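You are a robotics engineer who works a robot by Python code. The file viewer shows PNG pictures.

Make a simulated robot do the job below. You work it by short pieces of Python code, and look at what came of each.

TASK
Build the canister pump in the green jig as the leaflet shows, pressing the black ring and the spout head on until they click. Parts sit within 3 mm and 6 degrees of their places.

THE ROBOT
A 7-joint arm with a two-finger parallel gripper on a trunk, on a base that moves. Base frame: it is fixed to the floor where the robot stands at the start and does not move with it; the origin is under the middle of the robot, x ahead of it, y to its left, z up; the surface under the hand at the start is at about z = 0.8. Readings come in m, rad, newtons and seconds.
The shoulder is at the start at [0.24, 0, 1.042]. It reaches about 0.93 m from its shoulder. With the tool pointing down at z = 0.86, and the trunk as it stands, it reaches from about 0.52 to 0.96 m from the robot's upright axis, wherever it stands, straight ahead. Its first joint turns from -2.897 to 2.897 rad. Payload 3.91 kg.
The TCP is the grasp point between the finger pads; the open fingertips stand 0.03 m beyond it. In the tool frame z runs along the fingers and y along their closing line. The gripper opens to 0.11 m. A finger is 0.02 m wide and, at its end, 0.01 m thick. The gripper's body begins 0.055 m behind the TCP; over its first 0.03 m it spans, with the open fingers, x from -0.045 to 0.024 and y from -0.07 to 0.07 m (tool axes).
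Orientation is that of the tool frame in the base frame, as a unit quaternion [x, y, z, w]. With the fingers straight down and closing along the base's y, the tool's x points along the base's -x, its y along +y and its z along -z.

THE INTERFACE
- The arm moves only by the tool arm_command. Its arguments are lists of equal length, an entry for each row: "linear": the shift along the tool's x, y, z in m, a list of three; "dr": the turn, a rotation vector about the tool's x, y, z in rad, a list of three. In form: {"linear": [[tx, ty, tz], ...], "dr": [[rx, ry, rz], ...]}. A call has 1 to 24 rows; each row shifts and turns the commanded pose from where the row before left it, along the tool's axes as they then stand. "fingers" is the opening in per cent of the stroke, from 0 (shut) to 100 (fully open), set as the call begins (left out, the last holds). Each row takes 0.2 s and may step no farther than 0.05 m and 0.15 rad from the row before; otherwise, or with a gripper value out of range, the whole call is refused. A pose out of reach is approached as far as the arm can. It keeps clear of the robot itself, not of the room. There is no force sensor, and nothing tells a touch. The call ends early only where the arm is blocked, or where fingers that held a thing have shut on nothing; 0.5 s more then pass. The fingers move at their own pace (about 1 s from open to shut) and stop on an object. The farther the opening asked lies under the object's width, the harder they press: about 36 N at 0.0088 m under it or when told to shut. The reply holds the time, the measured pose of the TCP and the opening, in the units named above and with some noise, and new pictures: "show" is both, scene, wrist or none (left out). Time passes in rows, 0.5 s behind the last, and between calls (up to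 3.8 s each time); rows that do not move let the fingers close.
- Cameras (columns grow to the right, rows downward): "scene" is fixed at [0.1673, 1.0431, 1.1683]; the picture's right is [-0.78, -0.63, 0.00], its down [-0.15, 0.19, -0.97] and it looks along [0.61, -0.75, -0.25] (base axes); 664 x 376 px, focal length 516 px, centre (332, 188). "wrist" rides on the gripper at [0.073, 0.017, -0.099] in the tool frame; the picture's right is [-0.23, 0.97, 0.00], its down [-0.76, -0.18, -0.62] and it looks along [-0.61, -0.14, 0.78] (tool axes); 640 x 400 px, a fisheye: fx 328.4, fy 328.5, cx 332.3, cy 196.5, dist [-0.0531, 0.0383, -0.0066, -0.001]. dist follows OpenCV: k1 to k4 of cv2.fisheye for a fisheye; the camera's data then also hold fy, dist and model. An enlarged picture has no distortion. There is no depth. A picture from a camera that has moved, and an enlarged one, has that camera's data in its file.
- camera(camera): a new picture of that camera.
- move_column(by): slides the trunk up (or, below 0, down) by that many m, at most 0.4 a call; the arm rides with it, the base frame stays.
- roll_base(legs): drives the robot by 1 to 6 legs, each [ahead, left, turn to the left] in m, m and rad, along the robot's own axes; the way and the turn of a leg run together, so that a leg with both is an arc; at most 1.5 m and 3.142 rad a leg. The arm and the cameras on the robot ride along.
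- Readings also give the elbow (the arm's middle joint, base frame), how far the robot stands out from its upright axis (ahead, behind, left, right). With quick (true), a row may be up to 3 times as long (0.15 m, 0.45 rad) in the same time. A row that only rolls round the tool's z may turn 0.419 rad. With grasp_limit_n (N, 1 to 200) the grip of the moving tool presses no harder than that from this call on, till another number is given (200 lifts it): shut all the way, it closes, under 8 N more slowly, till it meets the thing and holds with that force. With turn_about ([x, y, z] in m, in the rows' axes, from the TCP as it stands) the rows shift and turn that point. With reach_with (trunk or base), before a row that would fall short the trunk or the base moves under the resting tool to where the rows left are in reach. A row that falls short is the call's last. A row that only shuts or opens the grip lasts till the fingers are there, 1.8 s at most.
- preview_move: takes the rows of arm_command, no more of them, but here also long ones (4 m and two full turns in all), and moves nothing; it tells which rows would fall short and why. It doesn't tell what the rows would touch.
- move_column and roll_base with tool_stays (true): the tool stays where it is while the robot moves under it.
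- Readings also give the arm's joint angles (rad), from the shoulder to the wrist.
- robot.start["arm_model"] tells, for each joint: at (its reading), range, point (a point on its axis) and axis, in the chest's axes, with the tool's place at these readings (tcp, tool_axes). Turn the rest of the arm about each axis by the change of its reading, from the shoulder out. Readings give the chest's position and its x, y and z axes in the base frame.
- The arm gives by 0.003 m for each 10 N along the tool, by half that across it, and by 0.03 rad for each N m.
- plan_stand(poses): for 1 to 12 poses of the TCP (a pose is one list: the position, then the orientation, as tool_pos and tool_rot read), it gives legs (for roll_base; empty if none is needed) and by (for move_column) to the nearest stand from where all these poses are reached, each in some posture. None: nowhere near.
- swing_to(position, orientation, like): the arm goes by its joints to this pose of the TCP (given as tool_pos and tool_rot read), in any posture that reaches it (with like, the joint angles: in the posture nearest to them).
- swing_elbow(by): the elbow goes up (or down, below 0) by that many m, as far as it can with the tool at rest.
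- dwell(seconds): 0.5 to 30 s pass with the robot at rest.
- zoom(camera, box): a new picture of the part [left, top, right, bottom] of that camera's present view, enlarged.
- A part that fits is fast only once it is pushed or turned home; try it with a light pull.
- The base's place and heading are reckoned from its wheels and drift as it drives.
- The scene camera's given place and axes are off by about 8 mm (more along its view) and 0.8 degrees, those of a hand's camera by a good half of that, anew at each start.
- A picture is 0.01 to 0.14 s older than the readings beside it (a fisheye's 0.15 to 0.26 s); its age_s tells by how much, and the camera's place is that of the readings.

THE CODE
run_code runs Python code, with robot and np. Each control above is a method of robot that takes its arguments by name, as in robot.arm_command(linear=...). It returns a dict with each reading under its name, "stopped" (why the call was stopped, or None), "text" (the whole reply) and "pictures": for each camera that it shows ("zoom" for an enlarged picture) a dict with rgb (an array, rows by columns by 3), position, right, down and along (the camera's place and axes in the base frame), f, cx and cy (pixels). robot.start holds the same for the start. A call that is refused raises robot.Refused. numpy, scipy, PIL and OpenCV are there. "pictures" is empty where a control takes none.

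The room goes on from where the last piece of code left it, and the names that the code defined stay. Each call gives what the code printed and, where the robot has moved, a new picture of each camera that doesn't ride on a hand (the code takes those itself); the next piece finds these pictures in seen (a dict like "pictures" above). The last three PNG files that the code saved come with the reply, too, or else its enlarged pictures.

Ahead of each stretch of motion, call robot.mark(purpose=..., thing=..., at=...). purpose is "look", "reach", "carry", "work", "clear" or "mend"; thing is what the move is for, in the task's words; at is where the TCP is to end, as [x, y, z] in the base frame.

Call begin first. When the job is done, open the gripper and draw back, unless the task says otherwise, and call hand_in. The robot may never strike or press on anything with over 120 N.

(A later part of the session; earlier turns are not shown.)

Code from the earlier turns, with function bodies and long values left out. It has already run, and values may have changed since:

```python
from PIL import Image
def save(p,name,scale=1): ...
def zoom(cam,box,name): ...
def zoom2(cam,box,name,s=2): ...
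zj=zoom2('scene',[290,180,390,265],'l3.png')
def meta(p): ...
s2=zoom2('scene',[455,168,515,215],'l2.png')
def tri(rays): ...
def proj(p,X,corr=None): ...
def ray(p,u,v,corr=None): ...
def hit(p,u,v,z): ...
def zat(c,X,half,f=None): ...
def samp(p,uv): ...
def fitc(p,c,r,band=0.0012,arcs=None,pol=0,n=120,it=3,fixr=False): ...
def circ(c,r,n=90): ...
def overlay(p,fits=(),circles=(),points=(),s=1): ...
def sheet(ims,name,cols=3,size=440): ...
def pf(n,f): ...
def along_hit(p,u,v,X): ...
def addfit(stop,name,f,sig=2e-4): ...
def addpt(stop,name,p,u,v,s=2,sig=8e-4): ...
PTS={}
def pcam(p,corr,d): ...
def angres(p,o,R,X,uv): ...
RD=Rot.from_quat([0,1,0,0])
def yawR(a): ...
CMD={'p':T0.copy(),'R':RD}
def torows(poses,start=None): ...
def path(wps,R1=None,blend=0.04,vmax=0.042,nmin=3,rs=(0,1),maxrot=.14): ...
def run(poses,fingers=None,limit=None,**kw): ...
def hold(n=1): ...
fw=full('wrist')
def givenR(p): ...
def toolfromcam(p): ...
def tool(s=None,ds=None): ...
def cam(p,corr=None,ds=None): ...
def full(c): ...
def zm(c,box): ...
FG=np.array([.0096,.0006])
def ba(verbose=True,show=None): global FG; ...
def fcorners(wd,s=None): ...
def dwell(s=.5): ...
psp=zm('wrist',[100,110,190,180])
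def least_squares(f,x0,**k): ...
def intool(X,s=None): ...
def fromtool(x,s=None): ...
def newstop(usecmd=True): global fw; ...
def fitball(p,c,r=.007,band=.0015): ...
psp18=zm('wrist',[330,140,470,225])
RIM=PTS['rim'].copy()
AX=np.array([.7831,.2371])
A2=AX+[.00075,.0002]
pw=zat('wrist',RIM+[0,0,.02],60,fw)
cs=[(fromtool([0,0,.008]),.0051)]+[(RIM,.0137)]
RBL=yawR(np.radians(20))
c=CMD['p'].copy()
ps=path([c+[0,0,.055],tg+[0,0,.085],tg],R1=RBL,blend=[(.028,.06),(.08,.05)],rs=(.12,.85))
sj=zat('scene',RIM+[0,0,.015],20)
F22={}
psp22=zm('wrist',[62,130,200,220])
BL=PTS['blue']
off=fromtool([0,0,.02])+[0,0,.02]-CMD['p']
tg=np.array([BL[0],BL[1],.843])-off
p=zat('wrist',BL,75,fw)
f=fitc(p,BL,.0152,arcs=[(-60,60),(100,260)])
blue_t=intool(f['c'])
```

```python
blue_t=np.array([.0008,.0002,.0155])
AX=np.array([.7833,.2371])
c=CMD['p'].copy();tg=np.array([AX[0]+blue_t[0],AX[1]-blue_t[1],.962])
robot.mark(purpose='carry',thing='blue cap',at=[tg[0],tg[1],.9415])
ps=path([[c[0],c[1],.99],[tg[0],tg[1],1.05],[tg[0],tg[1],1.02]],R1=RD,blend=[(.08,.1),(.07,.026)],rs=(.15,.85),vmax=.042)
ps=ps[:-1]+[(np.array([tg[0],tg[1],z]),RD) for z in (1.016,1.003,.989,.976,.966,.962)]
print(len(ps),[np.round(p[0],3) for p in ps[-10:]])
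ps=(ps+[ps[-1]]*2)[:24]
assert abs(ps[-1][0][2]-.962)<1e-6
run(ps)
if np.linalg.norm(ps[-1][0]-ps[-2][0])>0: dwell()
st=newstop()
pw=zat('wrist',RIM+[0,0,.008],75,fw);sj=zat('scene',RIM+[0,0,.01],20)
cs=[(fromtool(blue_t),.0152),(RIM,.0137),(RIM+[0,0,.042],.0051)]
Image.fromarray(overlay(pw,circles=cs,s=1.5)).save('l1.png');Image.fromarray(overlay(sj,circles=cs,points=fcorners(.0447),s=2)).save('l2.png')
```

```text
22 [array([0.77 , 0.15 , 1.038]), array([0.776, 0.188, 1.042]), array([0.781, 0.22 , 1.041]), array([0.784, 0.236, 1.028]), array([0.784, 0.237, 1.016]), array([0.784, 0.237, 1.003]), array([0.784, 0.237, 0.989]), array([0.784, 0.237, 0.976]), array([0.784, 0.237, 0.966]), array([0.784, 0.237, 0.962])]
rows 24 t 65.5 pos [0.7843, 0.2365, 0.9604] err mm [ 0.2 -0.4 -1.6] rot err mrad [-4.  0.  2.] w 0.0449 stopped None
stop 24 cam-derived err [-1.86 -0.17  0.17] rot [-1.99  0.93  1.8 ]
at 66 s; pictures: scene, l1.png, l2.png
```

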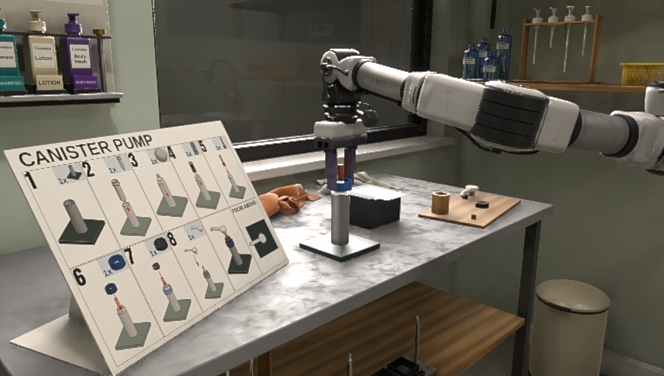

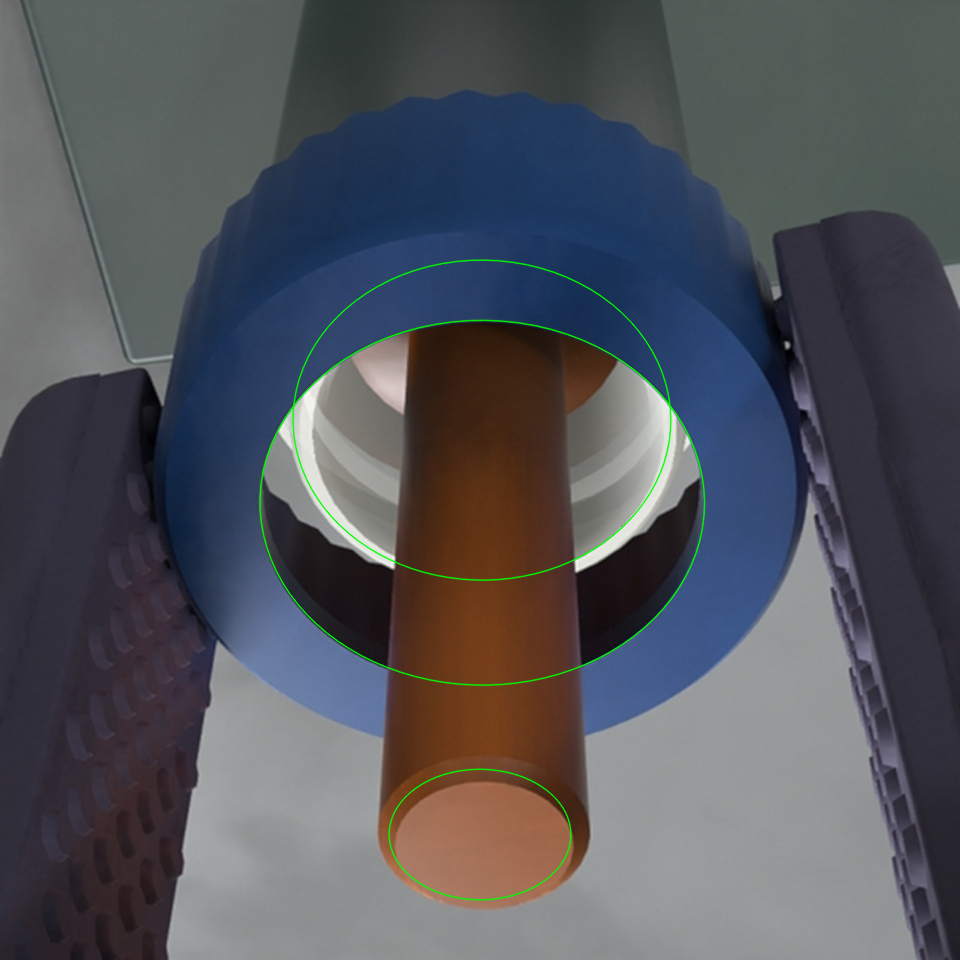

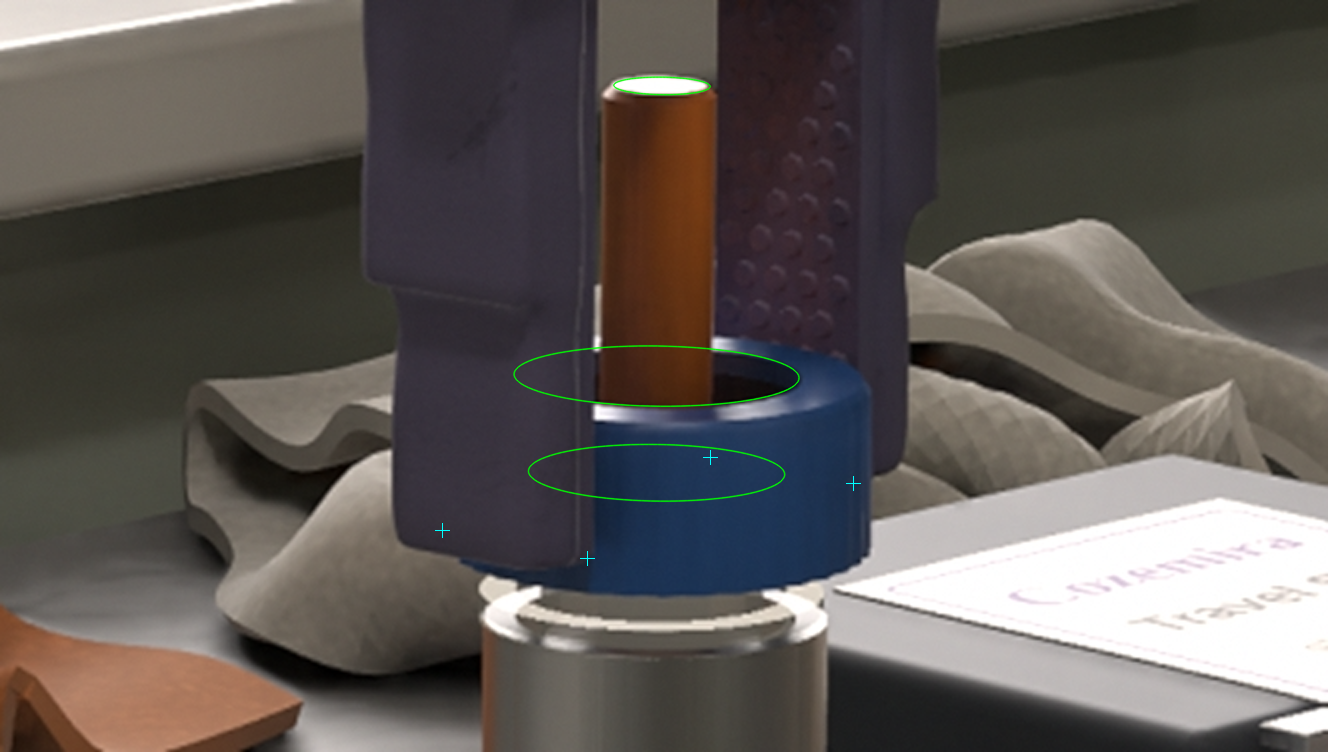

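```python
c=CMD['p'].copy();A2=c[:2]+[.0006,.00035]
ps=[(np.array([A2[0],A2[1],z]),RD) for z in [.9605,.9575,.9535,.9495,.9455,.9425,.941,.941,.941]]
run(ps)
st=newstop()
pw=zat('wrist',RIM+[0,0,.0],75,fw);sj=zat('scene',RIM+[0,0,.005],22)
cs=[(fromtool(blue_t),.0152),(RIM,.0137),(RIM+[0,0,.042],.0051)]
Image.fromarray(overlay(pw,circles=cs,s=1.5)).save('l1.png');Image.fromarray(overlay(sj,circles=cs,points=fcorners(.0447),s=2)).save('l2.png')
```

```text
rows 9 t 67.4 pos [0.7844, 0.2371, 0.9419] err mm [-0.3  -0.15  0.9 ] rot err mrad [-4.  0.  2.] w 0.0449 stopped None
stop 25 cam-derived err [-1.58 -0.55 -1.39] rot [-2.41  0.4   3.26]
at 67 s; pictures: scene, l1.png, l2.png
```

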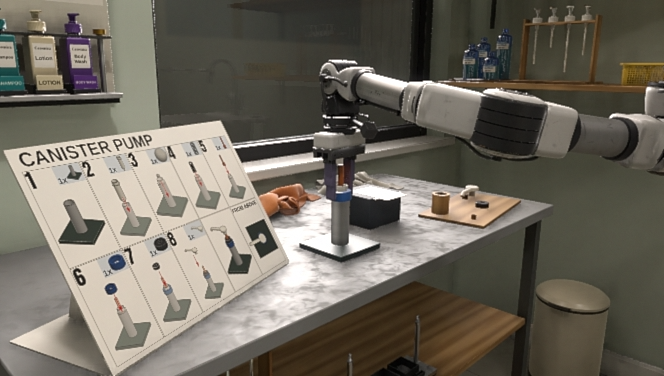

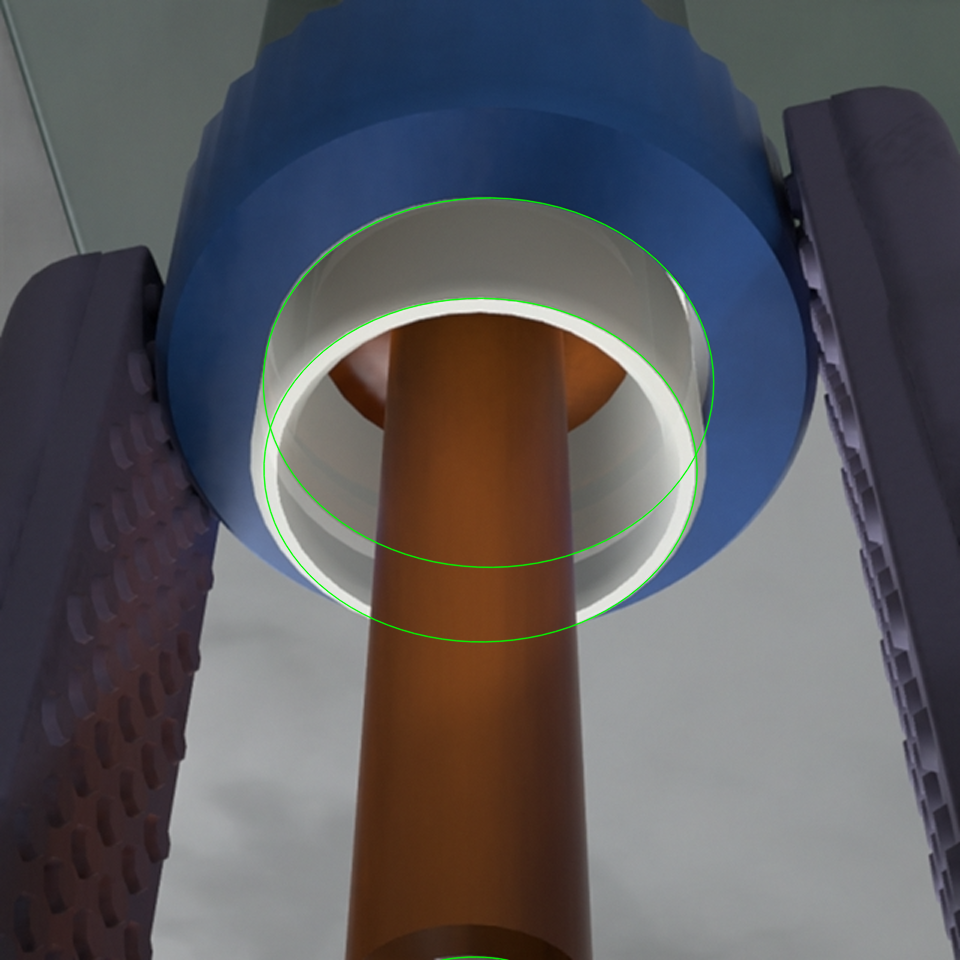

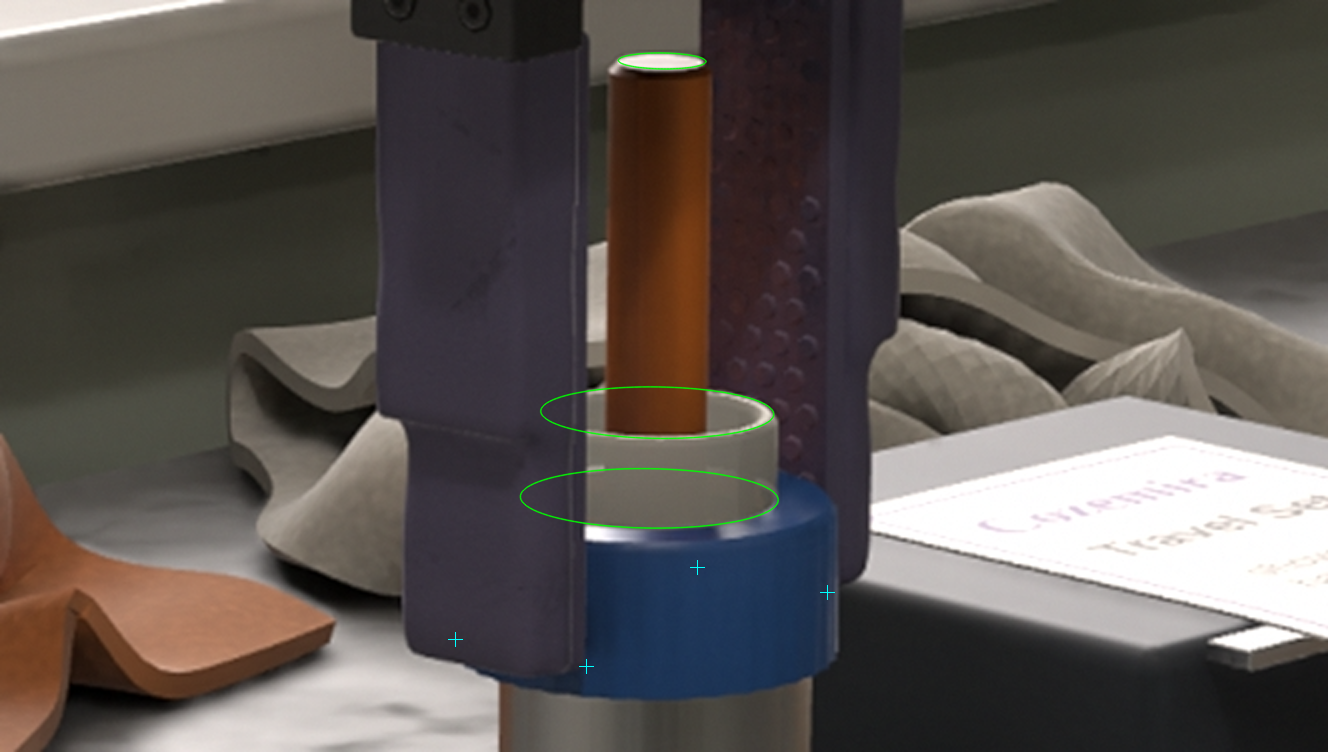

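```python
c=CMD['p'].copy()
robot.mark(purpose='clear',thing='blue cap',at=(c+[0,0,.08]).tolist())
run(hold(1),fingers=50)
BK=PTS['black'];tg=np.array([BK[0]+.0004,BK[1]+.0004,.878])
robot.mark(purpose='reach',thing='black ring',at=[BK[0],BK[1],.8425])
ps=path([c+[0,0,.10],tg+[0,0,.08],tg],blend=[(.032,.07),(.08,.05)])
run(ps+[ps[-1]]*2)
st=newstop();save(fw,'l1.png',2)
sj=zat('scene',RIM+[0,0,.005],22);Image.fromarray(overlay(sj,circles=[(RIM,.0137),(RIM-[0,0,.0103],.0152),(RIM+[0,0,.042],.0051)],s=2)).save('l2.png')
```

```text
rows 1 t 68.2 pos [0.7845, 0.2371, 0.9419] err mm [-0.2  -0.15  0.9 ] rot err mrad [-4.  0.  2.] w 0.0544 stopped None
rows 21 t 72.5 pos [0.6818, -0.247, 0.8775] err mm [ 0.56 -0.62 -0.5 ] rot err mrad [-4.  2.  2.] w 0.0544 stopped None
stop 26 cam-derived err [-1.69 -2.41 -1.46] rot [-1.74  2.65  1.05]
at 73 s; pictures: scene, l1.png, l2.png
```

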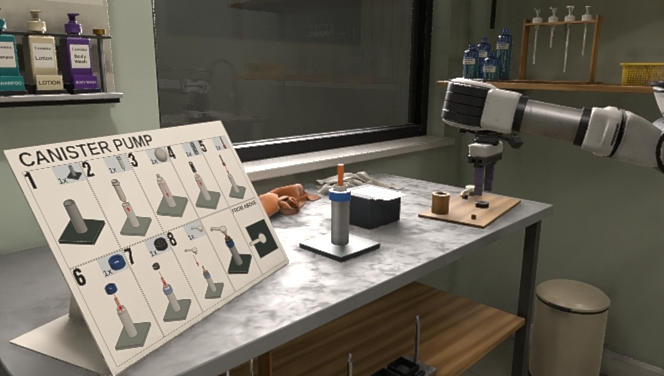

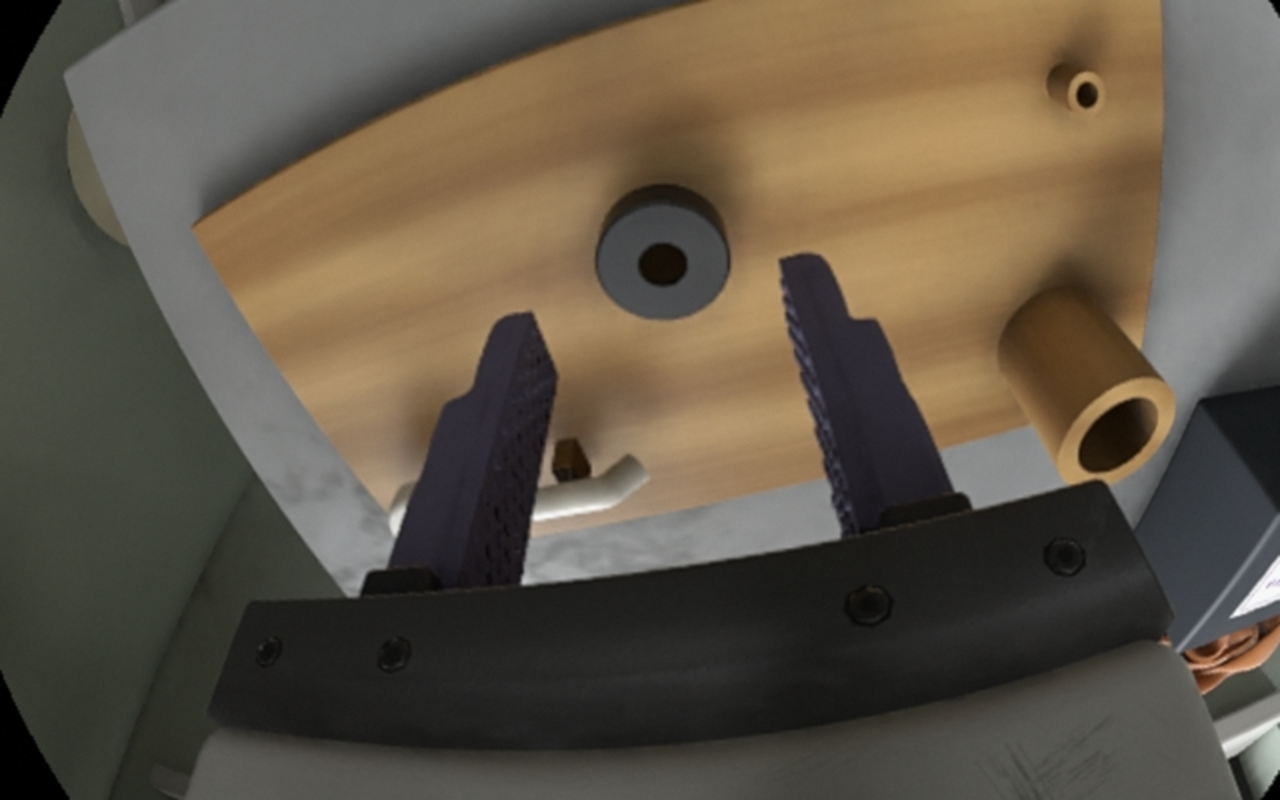

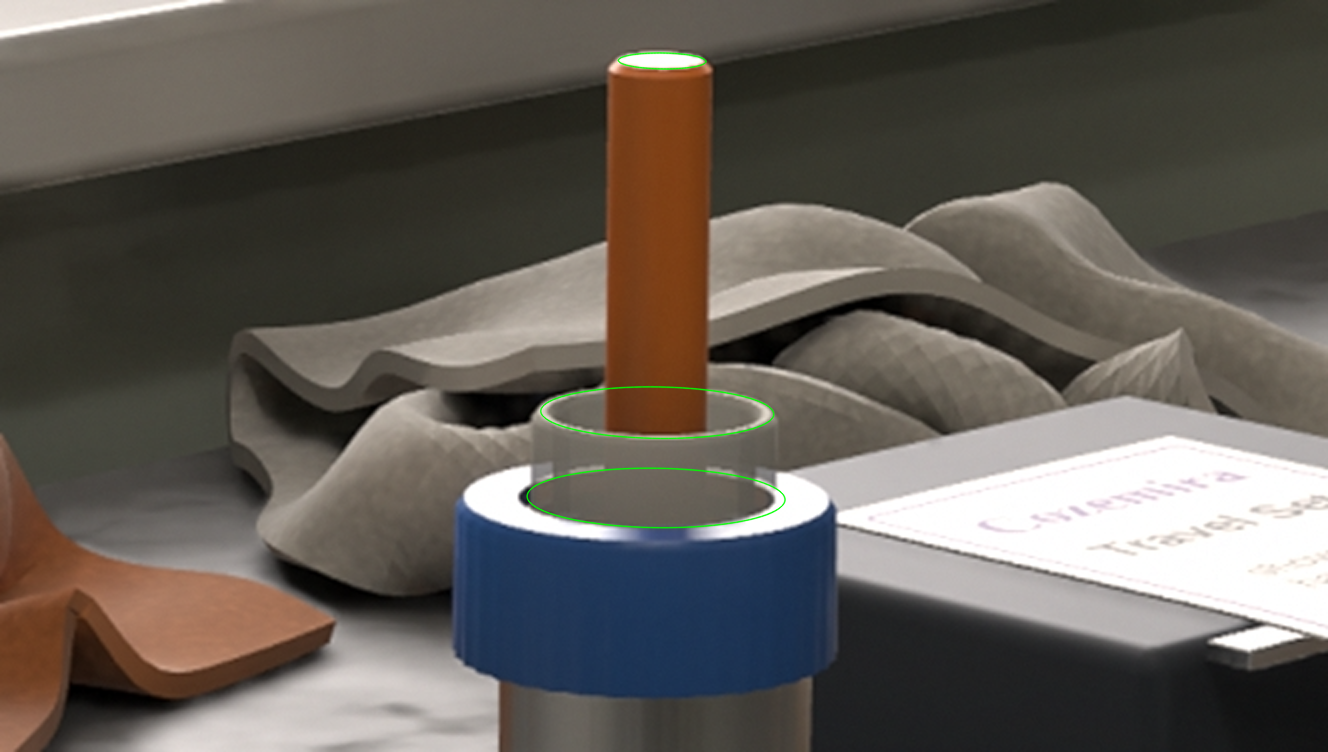

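```python
sj26=sj
F26={}
for k,(r,h,band) in {'black':(.0065,40,.0015),'holder':(.0151,30,.0018),'stand':(.0039,20,.0015)}.items():
    p=zat('wrist',PTS[k],h,fw);f=fitc(p,PTS[k],r,band=band);F26[k]=f;pf(k,f)
    if f['inl']>.7: addfit(26,k,f,2e-4)
assert np.linalg.norm(F26['black']['c']-BK)<.002 and F26['black']['inl']>.8
ba(verbose=False)
BK=PTS['black'];RIM=PTS['rim'].copy();print(BK,RIM)
f=fitc(F26['black']['p'],BK,.0065);pf('black',f);DBK=f['r']
sk=zat('scene',BK,12)
off=fromtool([0,0,.02])+[0,0,.02]-CMD['p'];print(off)
tg=np.array([BK[0],BK[1],BK[2]+.0197])-off
run(path([tg],vmax=.013),fingers=42)
r=run(hold(1),fingers=0,limit=200)
st=newstop()
p=zat('wrist',BK,65,fw);f=fitc(p,BK,.0065);pf('black',f);print(intool(f['c']))
def byradius(f,r):
    o,_=cam(f['p']);return o+(f['c']-o)*r/f['r']
print(intool(byradius(f,DBK)))
sheet([overlay(p,[f]),zat('scene',BK,14)['rgb'],overlay(sk,circles=[(BK,.0165),(BK-[0,0,.0135],.0175)])],'l1.png',2,640)
```

```text
black [ 0.68   -0.2469  0.8226] D=13.06 inl 1.00 med 0.007
holder [ 0.7395 -0.1236  0.8591] D=30.07 inl 1.00 med 0.021
stand [ 0.6498 -0.1242  0.821 ] D=7.84 inl 1.00 med 0.011
[ 0.6808 -0.2468  0.8225] [0.7827 0.2367 0.9358]
black [ 0.6808 -0.2468  0.8225] D=13.10 inl 1.00 med 0.007
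[ 0.0001 -0.0007 -0.0001]
rows 4 t 73.6 pos [0.6822, -0.2466, 0.842] err mm [ 1.56 -0.5  -0.27] rot err mrad [-2.  0.  2.] w 0.0466 stopped None
rows 1 t 74.7 pos [0.6821, -0.2465, 0.8422] err mm [ 1.46 -0.4  -0.07] rot err mrad [-2.  0.  2.] w 0.0345 stopped None
stop 27 cam-derived err [ 0.09 -0.09  0.6 ] rot [-2.4   0.98  1.99]
black [ 0.6807 -0.2465  0.8225] D=13.11 inl 1.00 med 0.007
[0.0001 0.     0.0199]
[0.0001 0.     0.0198]
at 75 s; pictures: scene, l1.png
```

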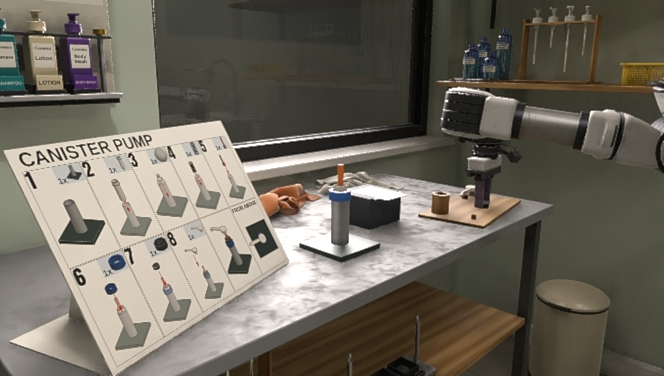

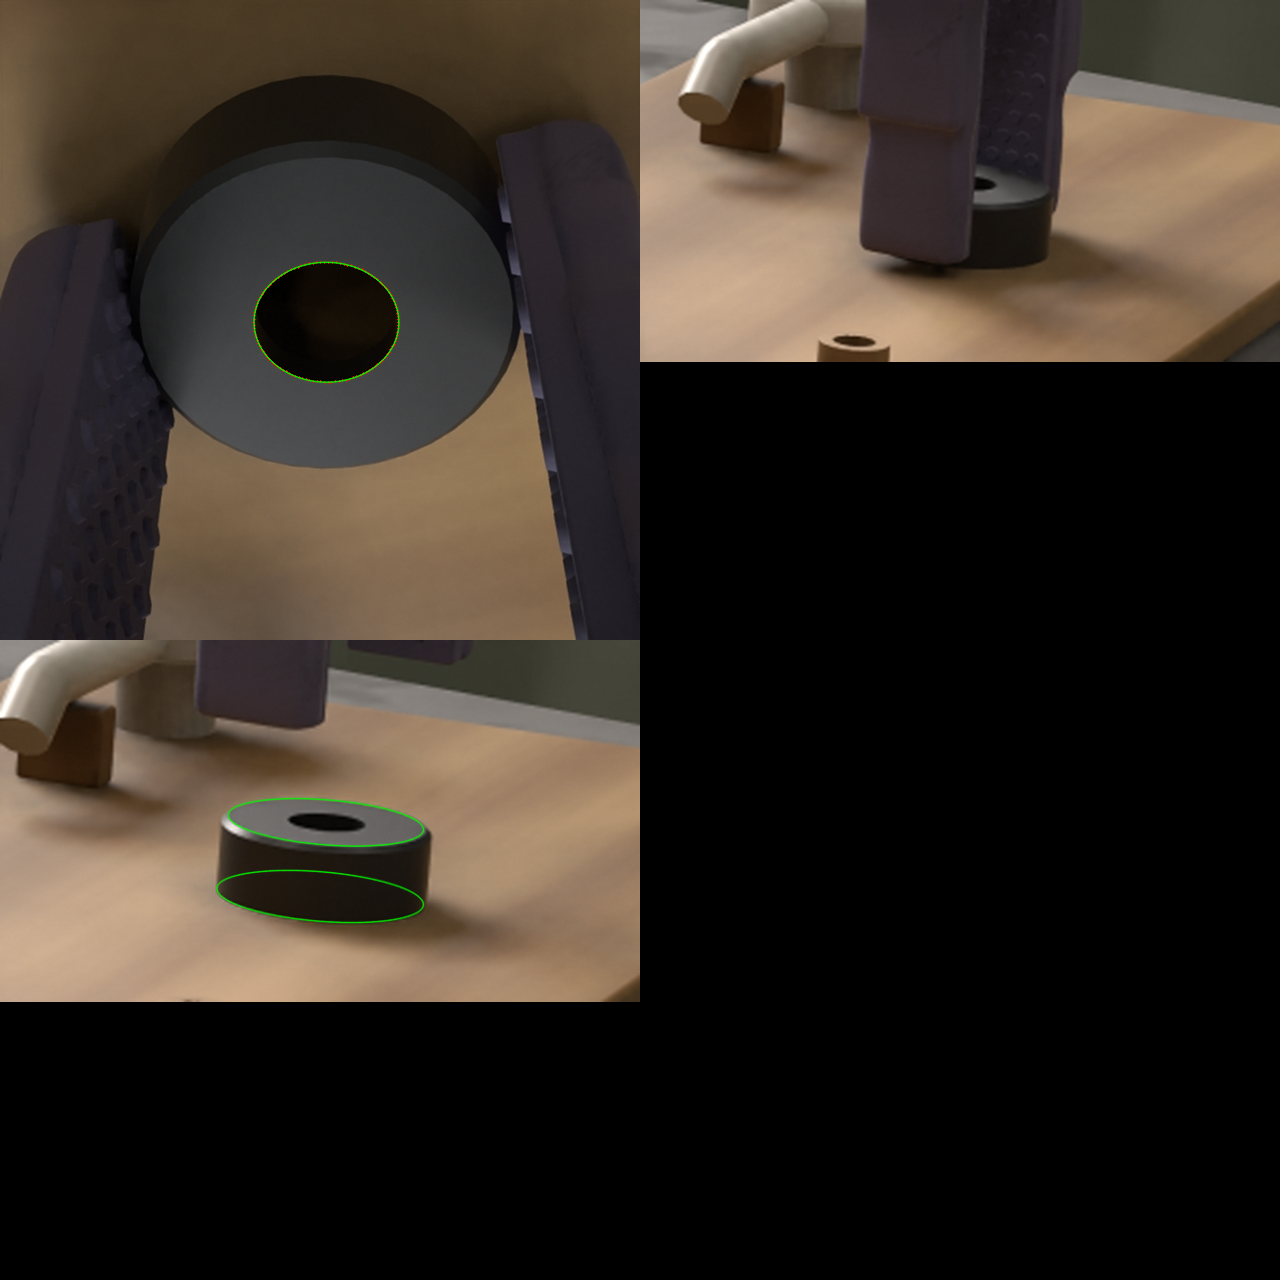

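```python
black_t=np.array([.0001,0,.0198])
AX=np.array([.7834,.2371])
c=CMD['p'].copy();tg=np.array([AX[0],AX[1],1.005])
robot.mark(purpose='carry',thing='black ring',at=[tg[0],tg[1],.962])
ps=path([[c[0],c[1],.99],[tg[0],tg[1],1.055],[tg[0],tg[1],1.015]],blend=[(.08,.1),(.07,.026)],vmax=.042)
ps+=[(np.array([tg[0],tg[1],z]),RD) for z in (1.008,1.005,1.005,1.005)]
print(len(ps),[np.round(p[0],3) for p in ps[-8:]])
run(ps)
st=newstop()
PT=RIM+[0,0,.042]
pw=zat('wrist',PT-[0,0,.012],85,fw);sj=zat('scene',RIM+[0,0,.025],20)
cs=[(fromtool(black_t),.00655),(RIM,.0137),(PT,.0051),(fromtool(black_t+[0,0,.0135]),.0177)]
Image.fromarray(overlay(pw,circles=cs,s=1.5)).save('l1.png');Image.fromarray(overlay(sj,circles=cs,points=fcorners(.0345),s=2)).save('l2.png')
ph=zat('wrist',fromtool(black_t),25,fw);Image.fromarray(overlay(dict(ph,rgb=(255*(ph['rgb']/255)**.6)),circles=cs[2:3],s=1)).save('l3.png')
```

```text
23 [array([0.775, 0.199, 1.048]), array([0.782, 0.23 , 1.042]), array([0.783, 0.237, 1.023]), array([0.783, 0.237, 1.015]), array([0.783, 0.237, 1.008]), array([0.783, 0.237, 1.005]), array([0.783, 0.237, 1.005]), array([0.783, 0.237, 1.005])]
rows 23 t 79.4 pos [0.784, 0.2367, 1.0055] err mm [ 0.6 -0.4  0.5] rot err mrad [-2.  0.  2.] w 0.0345 stopped None
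stop 28 cam-derived err [-1.1  -1.14 -1.  ] rot [0.7  1.24 1.3 ]
at 79 s; pictures: scene, l1.png, l2.png, l3.png
```

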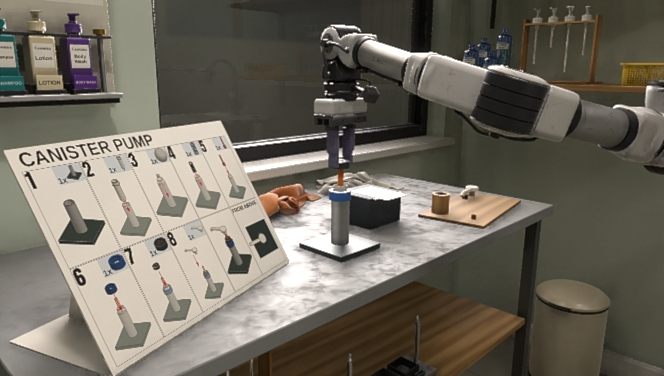

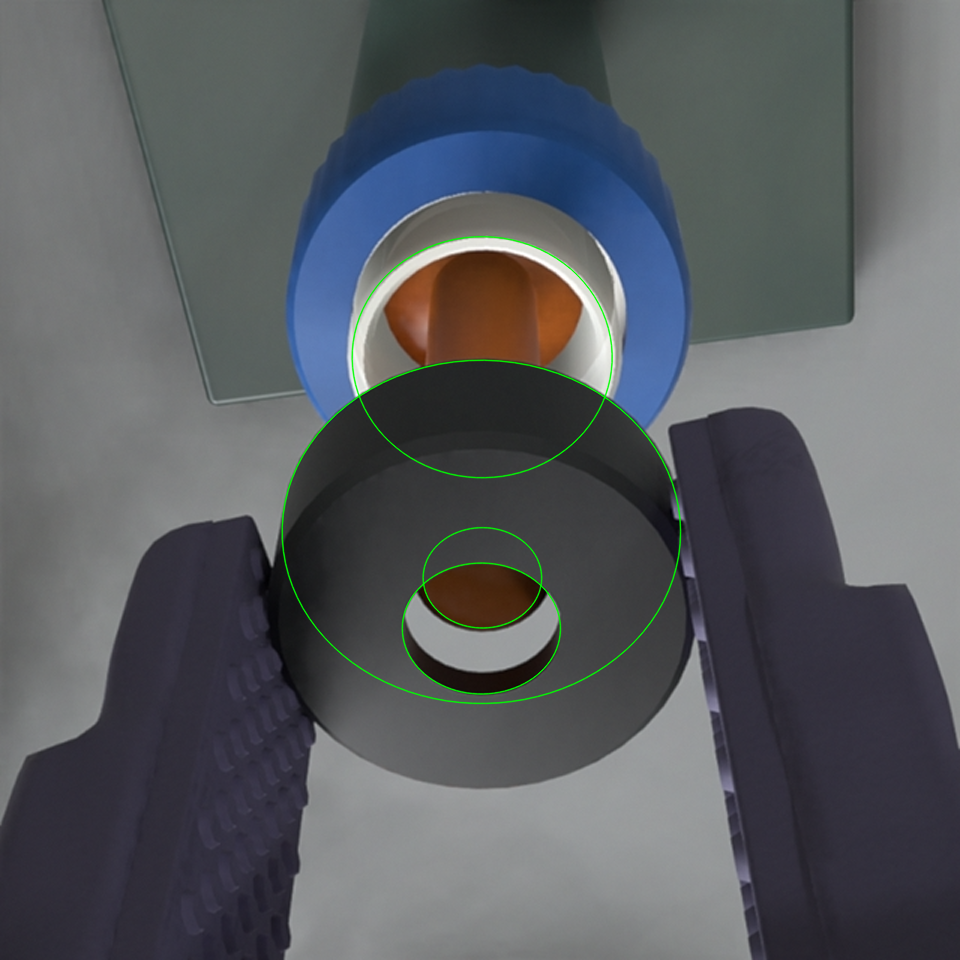

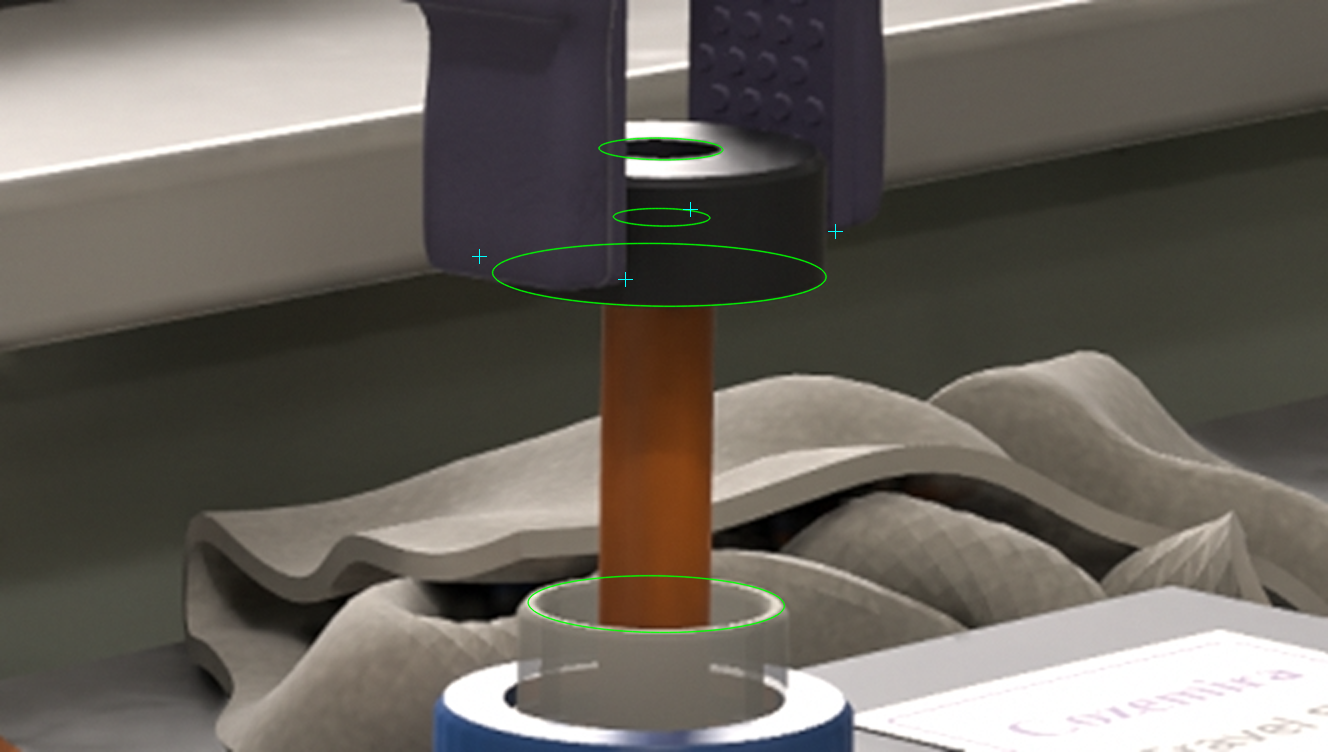

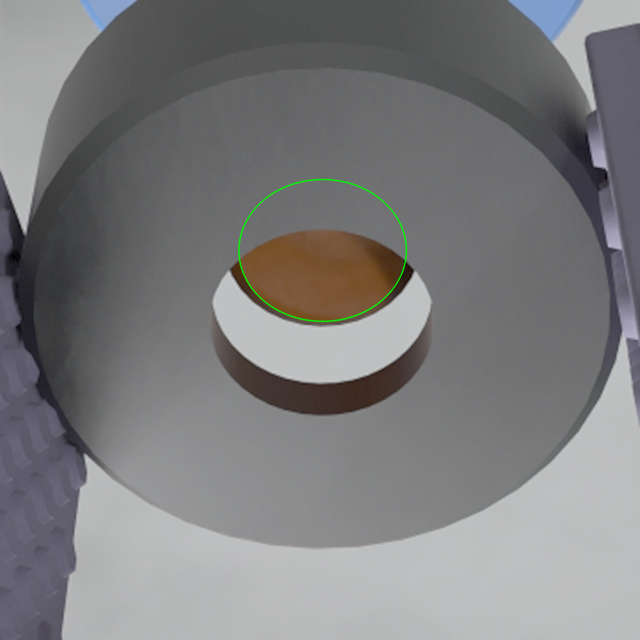

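```python
A2=AX+[-.0001,.0001]
def zs(l,A=None,R=None): 
    A=A2 if A is None else A
    return [(np.array([A[0],A[1],z]),CMD['R'] if R is None else R) for z in l]
run(zs([1.003,1.0,.996,.990,.982,.975,.9705,.967,.9635,.9605,.959,.959]))
def ringcheck(usecmd=False):
    newstop(usecmd)
    pw=zat('wrist',RIM+[0,0,.008],75,fw);sj=zat('scene',RIM+[0,0,.005],22)
    cs=[(RIM+[0,0,.0032],.0165),(RIM+[0,0,.0032-.0135],.0177),(PT,.0051)]
    T=CMD['p']+[-.0004,-.0004,0];fcs=[T+CMD['R'].apply([sx*FG[0],sy*(.0345/2+FG[1]),.03]) for sy in(-1,1) for sx in (1,)]
    Image.fromarray(overlay(pw,circles=[(fromtool(black_t),.00655),(fromtool(black_t),.0168)],s=1)).save('l1.png');Image.fromarray(overlay(sj,circles=cs,points=fcs,s=2)).save('l2.png')
    return pw,sj
pw,sj=ringcheck()
```

```text
rows 12 t 81.9 pos [0.7834, 0.2365, 0.9599] err mm [ 0.1 -0.7  0.9] rot err mrad [-2.  0.  2.] w 0.0345 stopped None
stop 29 cam-derived err [-0.56 -1.1   1.12] rot [-1.01  0.02  2.7 ]
at 82 s; pictures: scene, l1.png, l2.png
```

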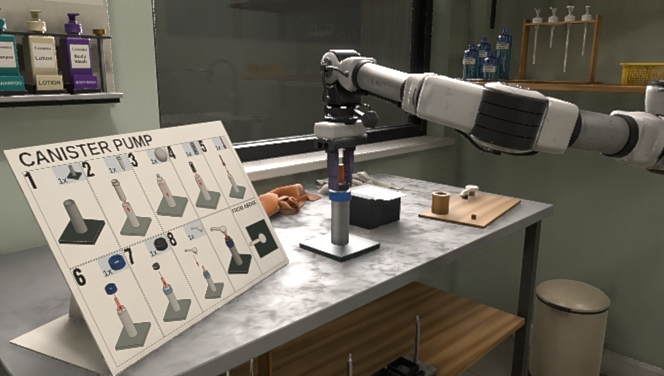

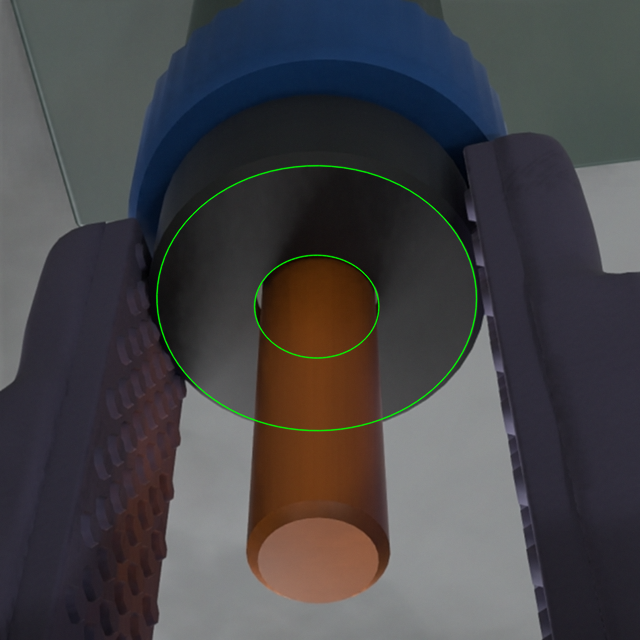

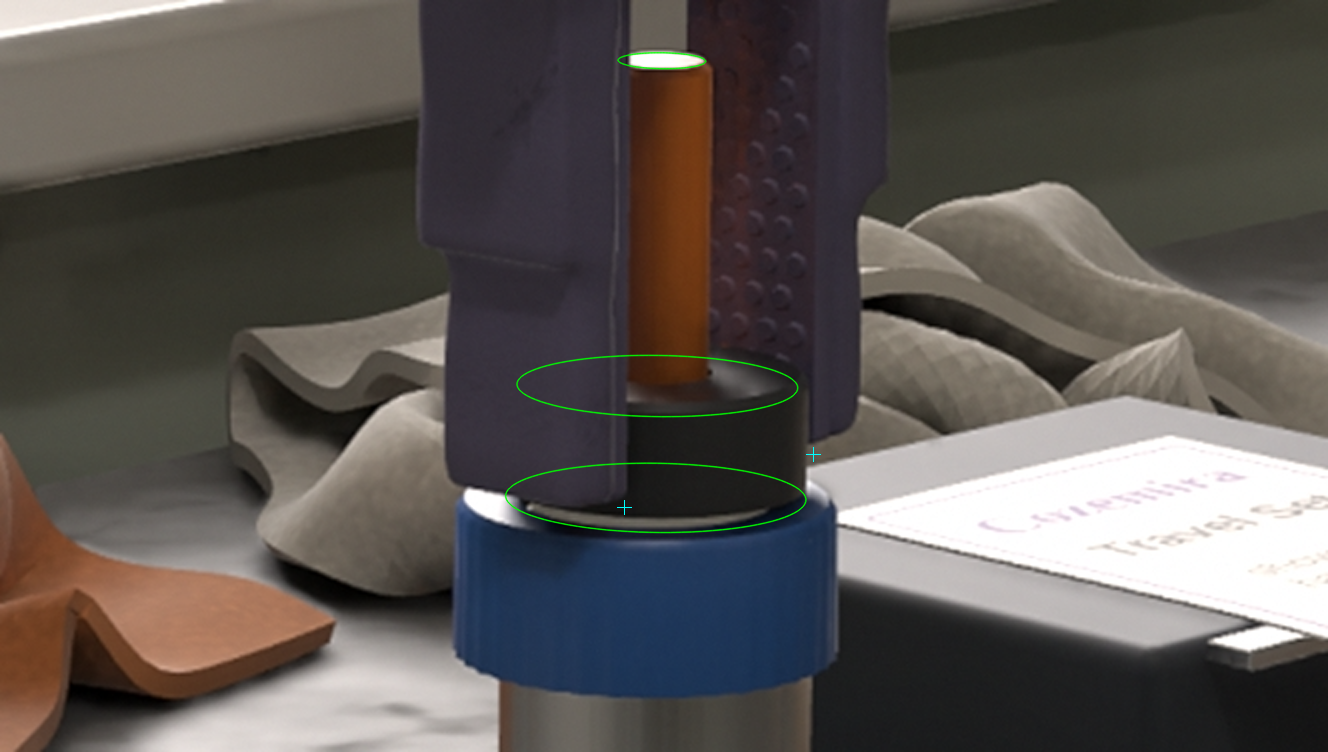

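```python
robot.mark(purpose='work',thing='black ring',at=[A2[0],A2[1],.9585])
run(zs([.957,.955,.953,.951,.950,.950,.950]))
pw,sj=ringcheck()
```

```text
rows 7 t 83.4 pos [0.7835, 0.2364, 0.9596] err mm [ 0.2 -0.8  9.6] rot err mrad [ 0. -6.  2.] w 0.0345 stopped None
stop 30 cam-derived err [ 0.27 -0.42  9.55] rot [ 0.51 -6.26  3.08]
at 83 s; pictures: scene, l1.png, l2.png
```

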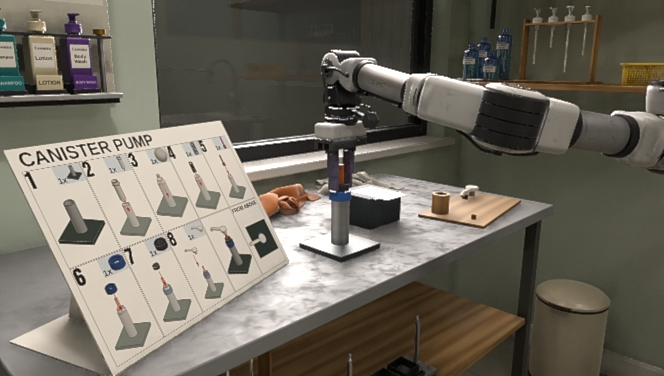

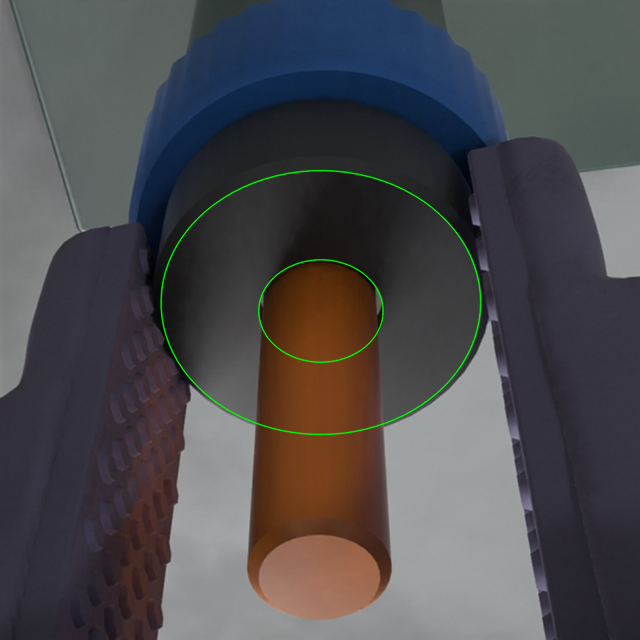

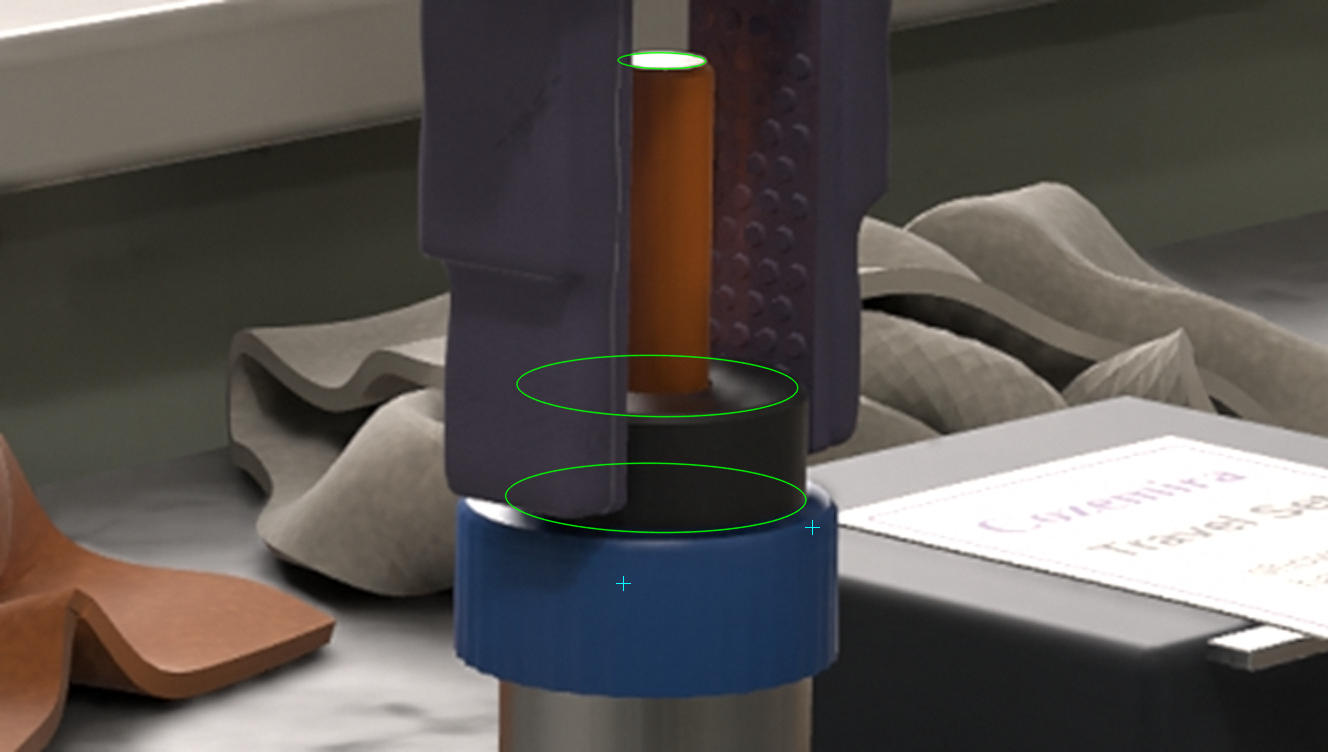

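```python
robot.mark(purpose='work',thing='black ring',at=[A2[0],A2[1],.9635])
run(zs([.953,.957,.960,.9625,.9635,.9635]))
pw,sj=ringcheck()
```

```text
rows 6 t 84.7 pos [0.784, 0.2364, 0.9629] err mm [ 0.7 -0.8 -0.6] rot err mrad [-2.  0.  2.] w 0.0345 stopped None
stop 31 cam-derived err [-0.07 -0.51 -0.32] rot [-0.6  -0.99  1.99]
at 85 s; pictures: scene, l1.png, l2.png
```

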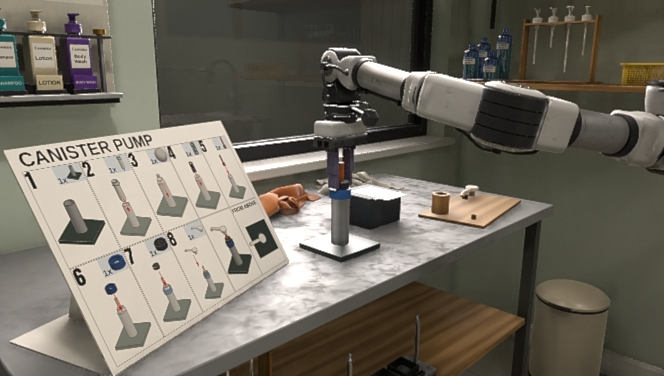

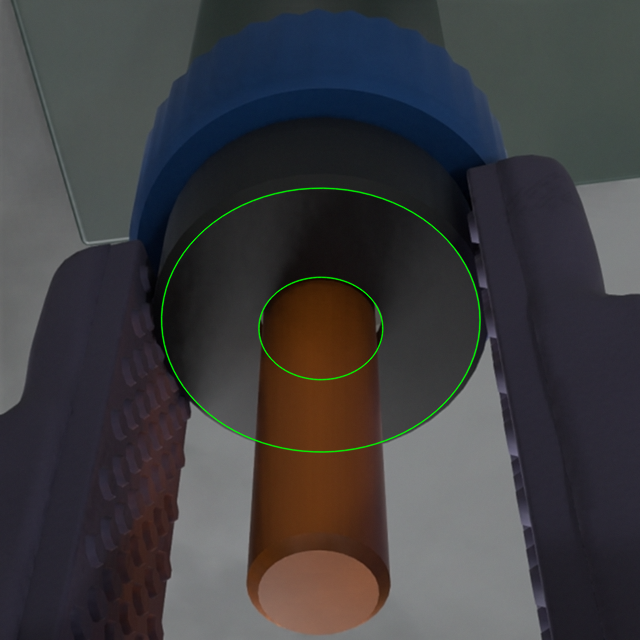

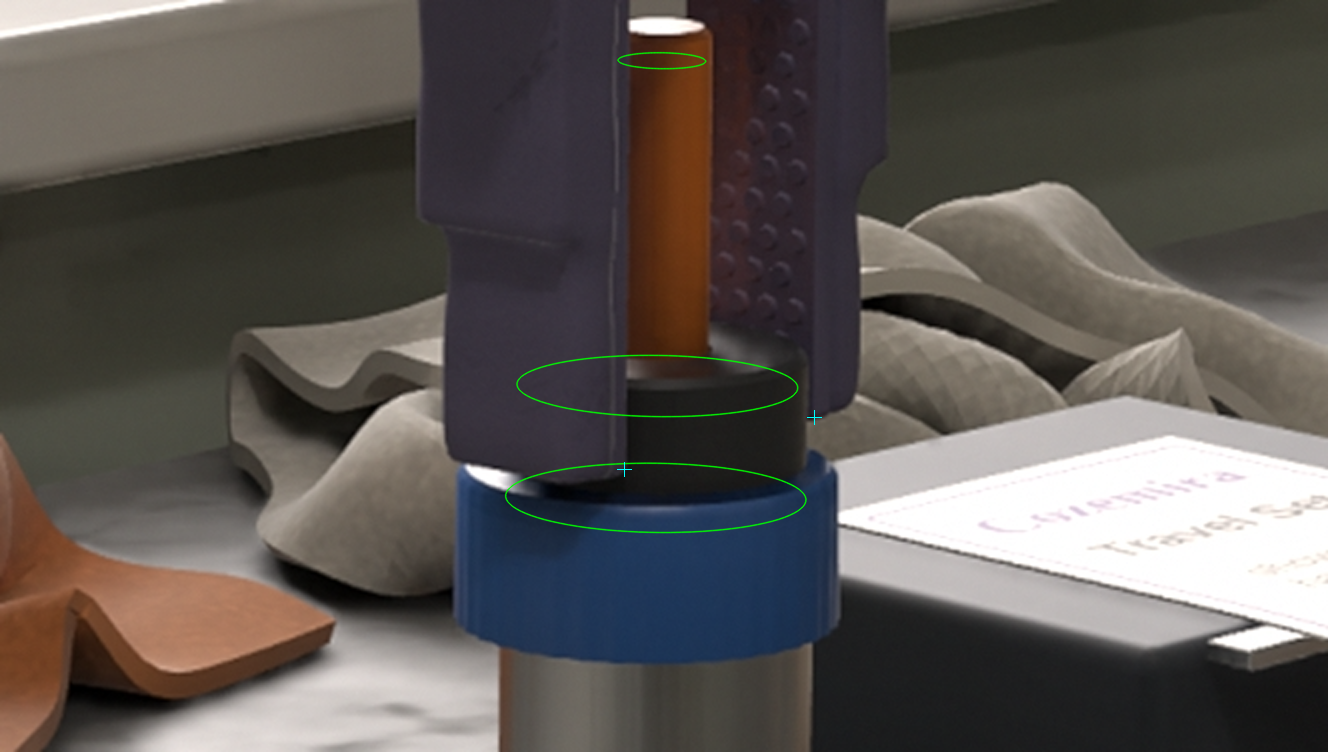

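```python
ssp=zm('scene',[456,180,484,202]);print(meta(ssp))
G=tri([ray(psp22,168,985-640),ray(psp,187,402),ray(s2,460/2,297/2)]);print(G)
SP_=G[0]
def spcs(c): return [(c,.0155),(c-[0,0,.003],.0177),(c-[0,0,.0105],.0177),([c[0],c[1],.809],.009)]
sheet([overlay(q,circles=spcs(SP_)) for q in (psp22,psp,psp18,ssp)],'l1.png',2,640)
for z in (.829,.830):
  for q,a,b in [(psp22,(275,979-640),(525,988-640)),(psp,(275,369),(485,308))]:
    A_,B_=hit(q,*a,z),hit(q,*b,z);print(A_,B_,np.degrees(np.arctan2(*(B_-A_)[1::-1])))
pj=zm('wrist',[215,0,455,200]);Image.fromarray(overlay(pj,s=1.5)).save('l2.png')
print(PTS['j--'],PTS['j-+'],np.degrees(np.arctan2(*(PTS['j-+']-PTS['j--'])[1::-1])),hit(zj,305/2,557/2,.813))
```

```text
{'position': array([0.1673, 1.0431, 1.1683]), 'right': array([-0.7777, -0.6287,  0.    ]), 'down': array([-0.1549,  0.1916, -0.9692]), 'along': array([ 0.6093, -0.7537, -0.2464]), 'f': 8264.4, 'cx': -1876.0, 'cy': 140.0, 'age_s': 0.093, 'cam': 'scene', 'stop': 31}
(array([ 0.754 , -0.3472,  0.8358]), [0.0010336834187914942, 0.000612651417009232, 0.0009073766415132366])
[ 0.755  -0.3331  0.829 ] [ 0.7518 -0.2836  0.829 ] 93.66298146752109
[ 0.754  -0.3316  0.829 ] [ 0.7519 -0.285   0.829 ] 92.55695165895519
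[ 0.7542 -0.3322  0.83  ] [ 0.7511 -0.283   0.83  ] 93.6629814675211
[ 0.7536 -0.3307  0.83  ] [ 0.7515 -0.2842  0.83  ] 92.55695165895513
[0.7184 0.1826 0.8131] [0.7291 0.3002 0.8133] 84.81785778633156 [0.8467 0.29   0.813 ]
at 85 s; pictures: l1.png, l2.png
```

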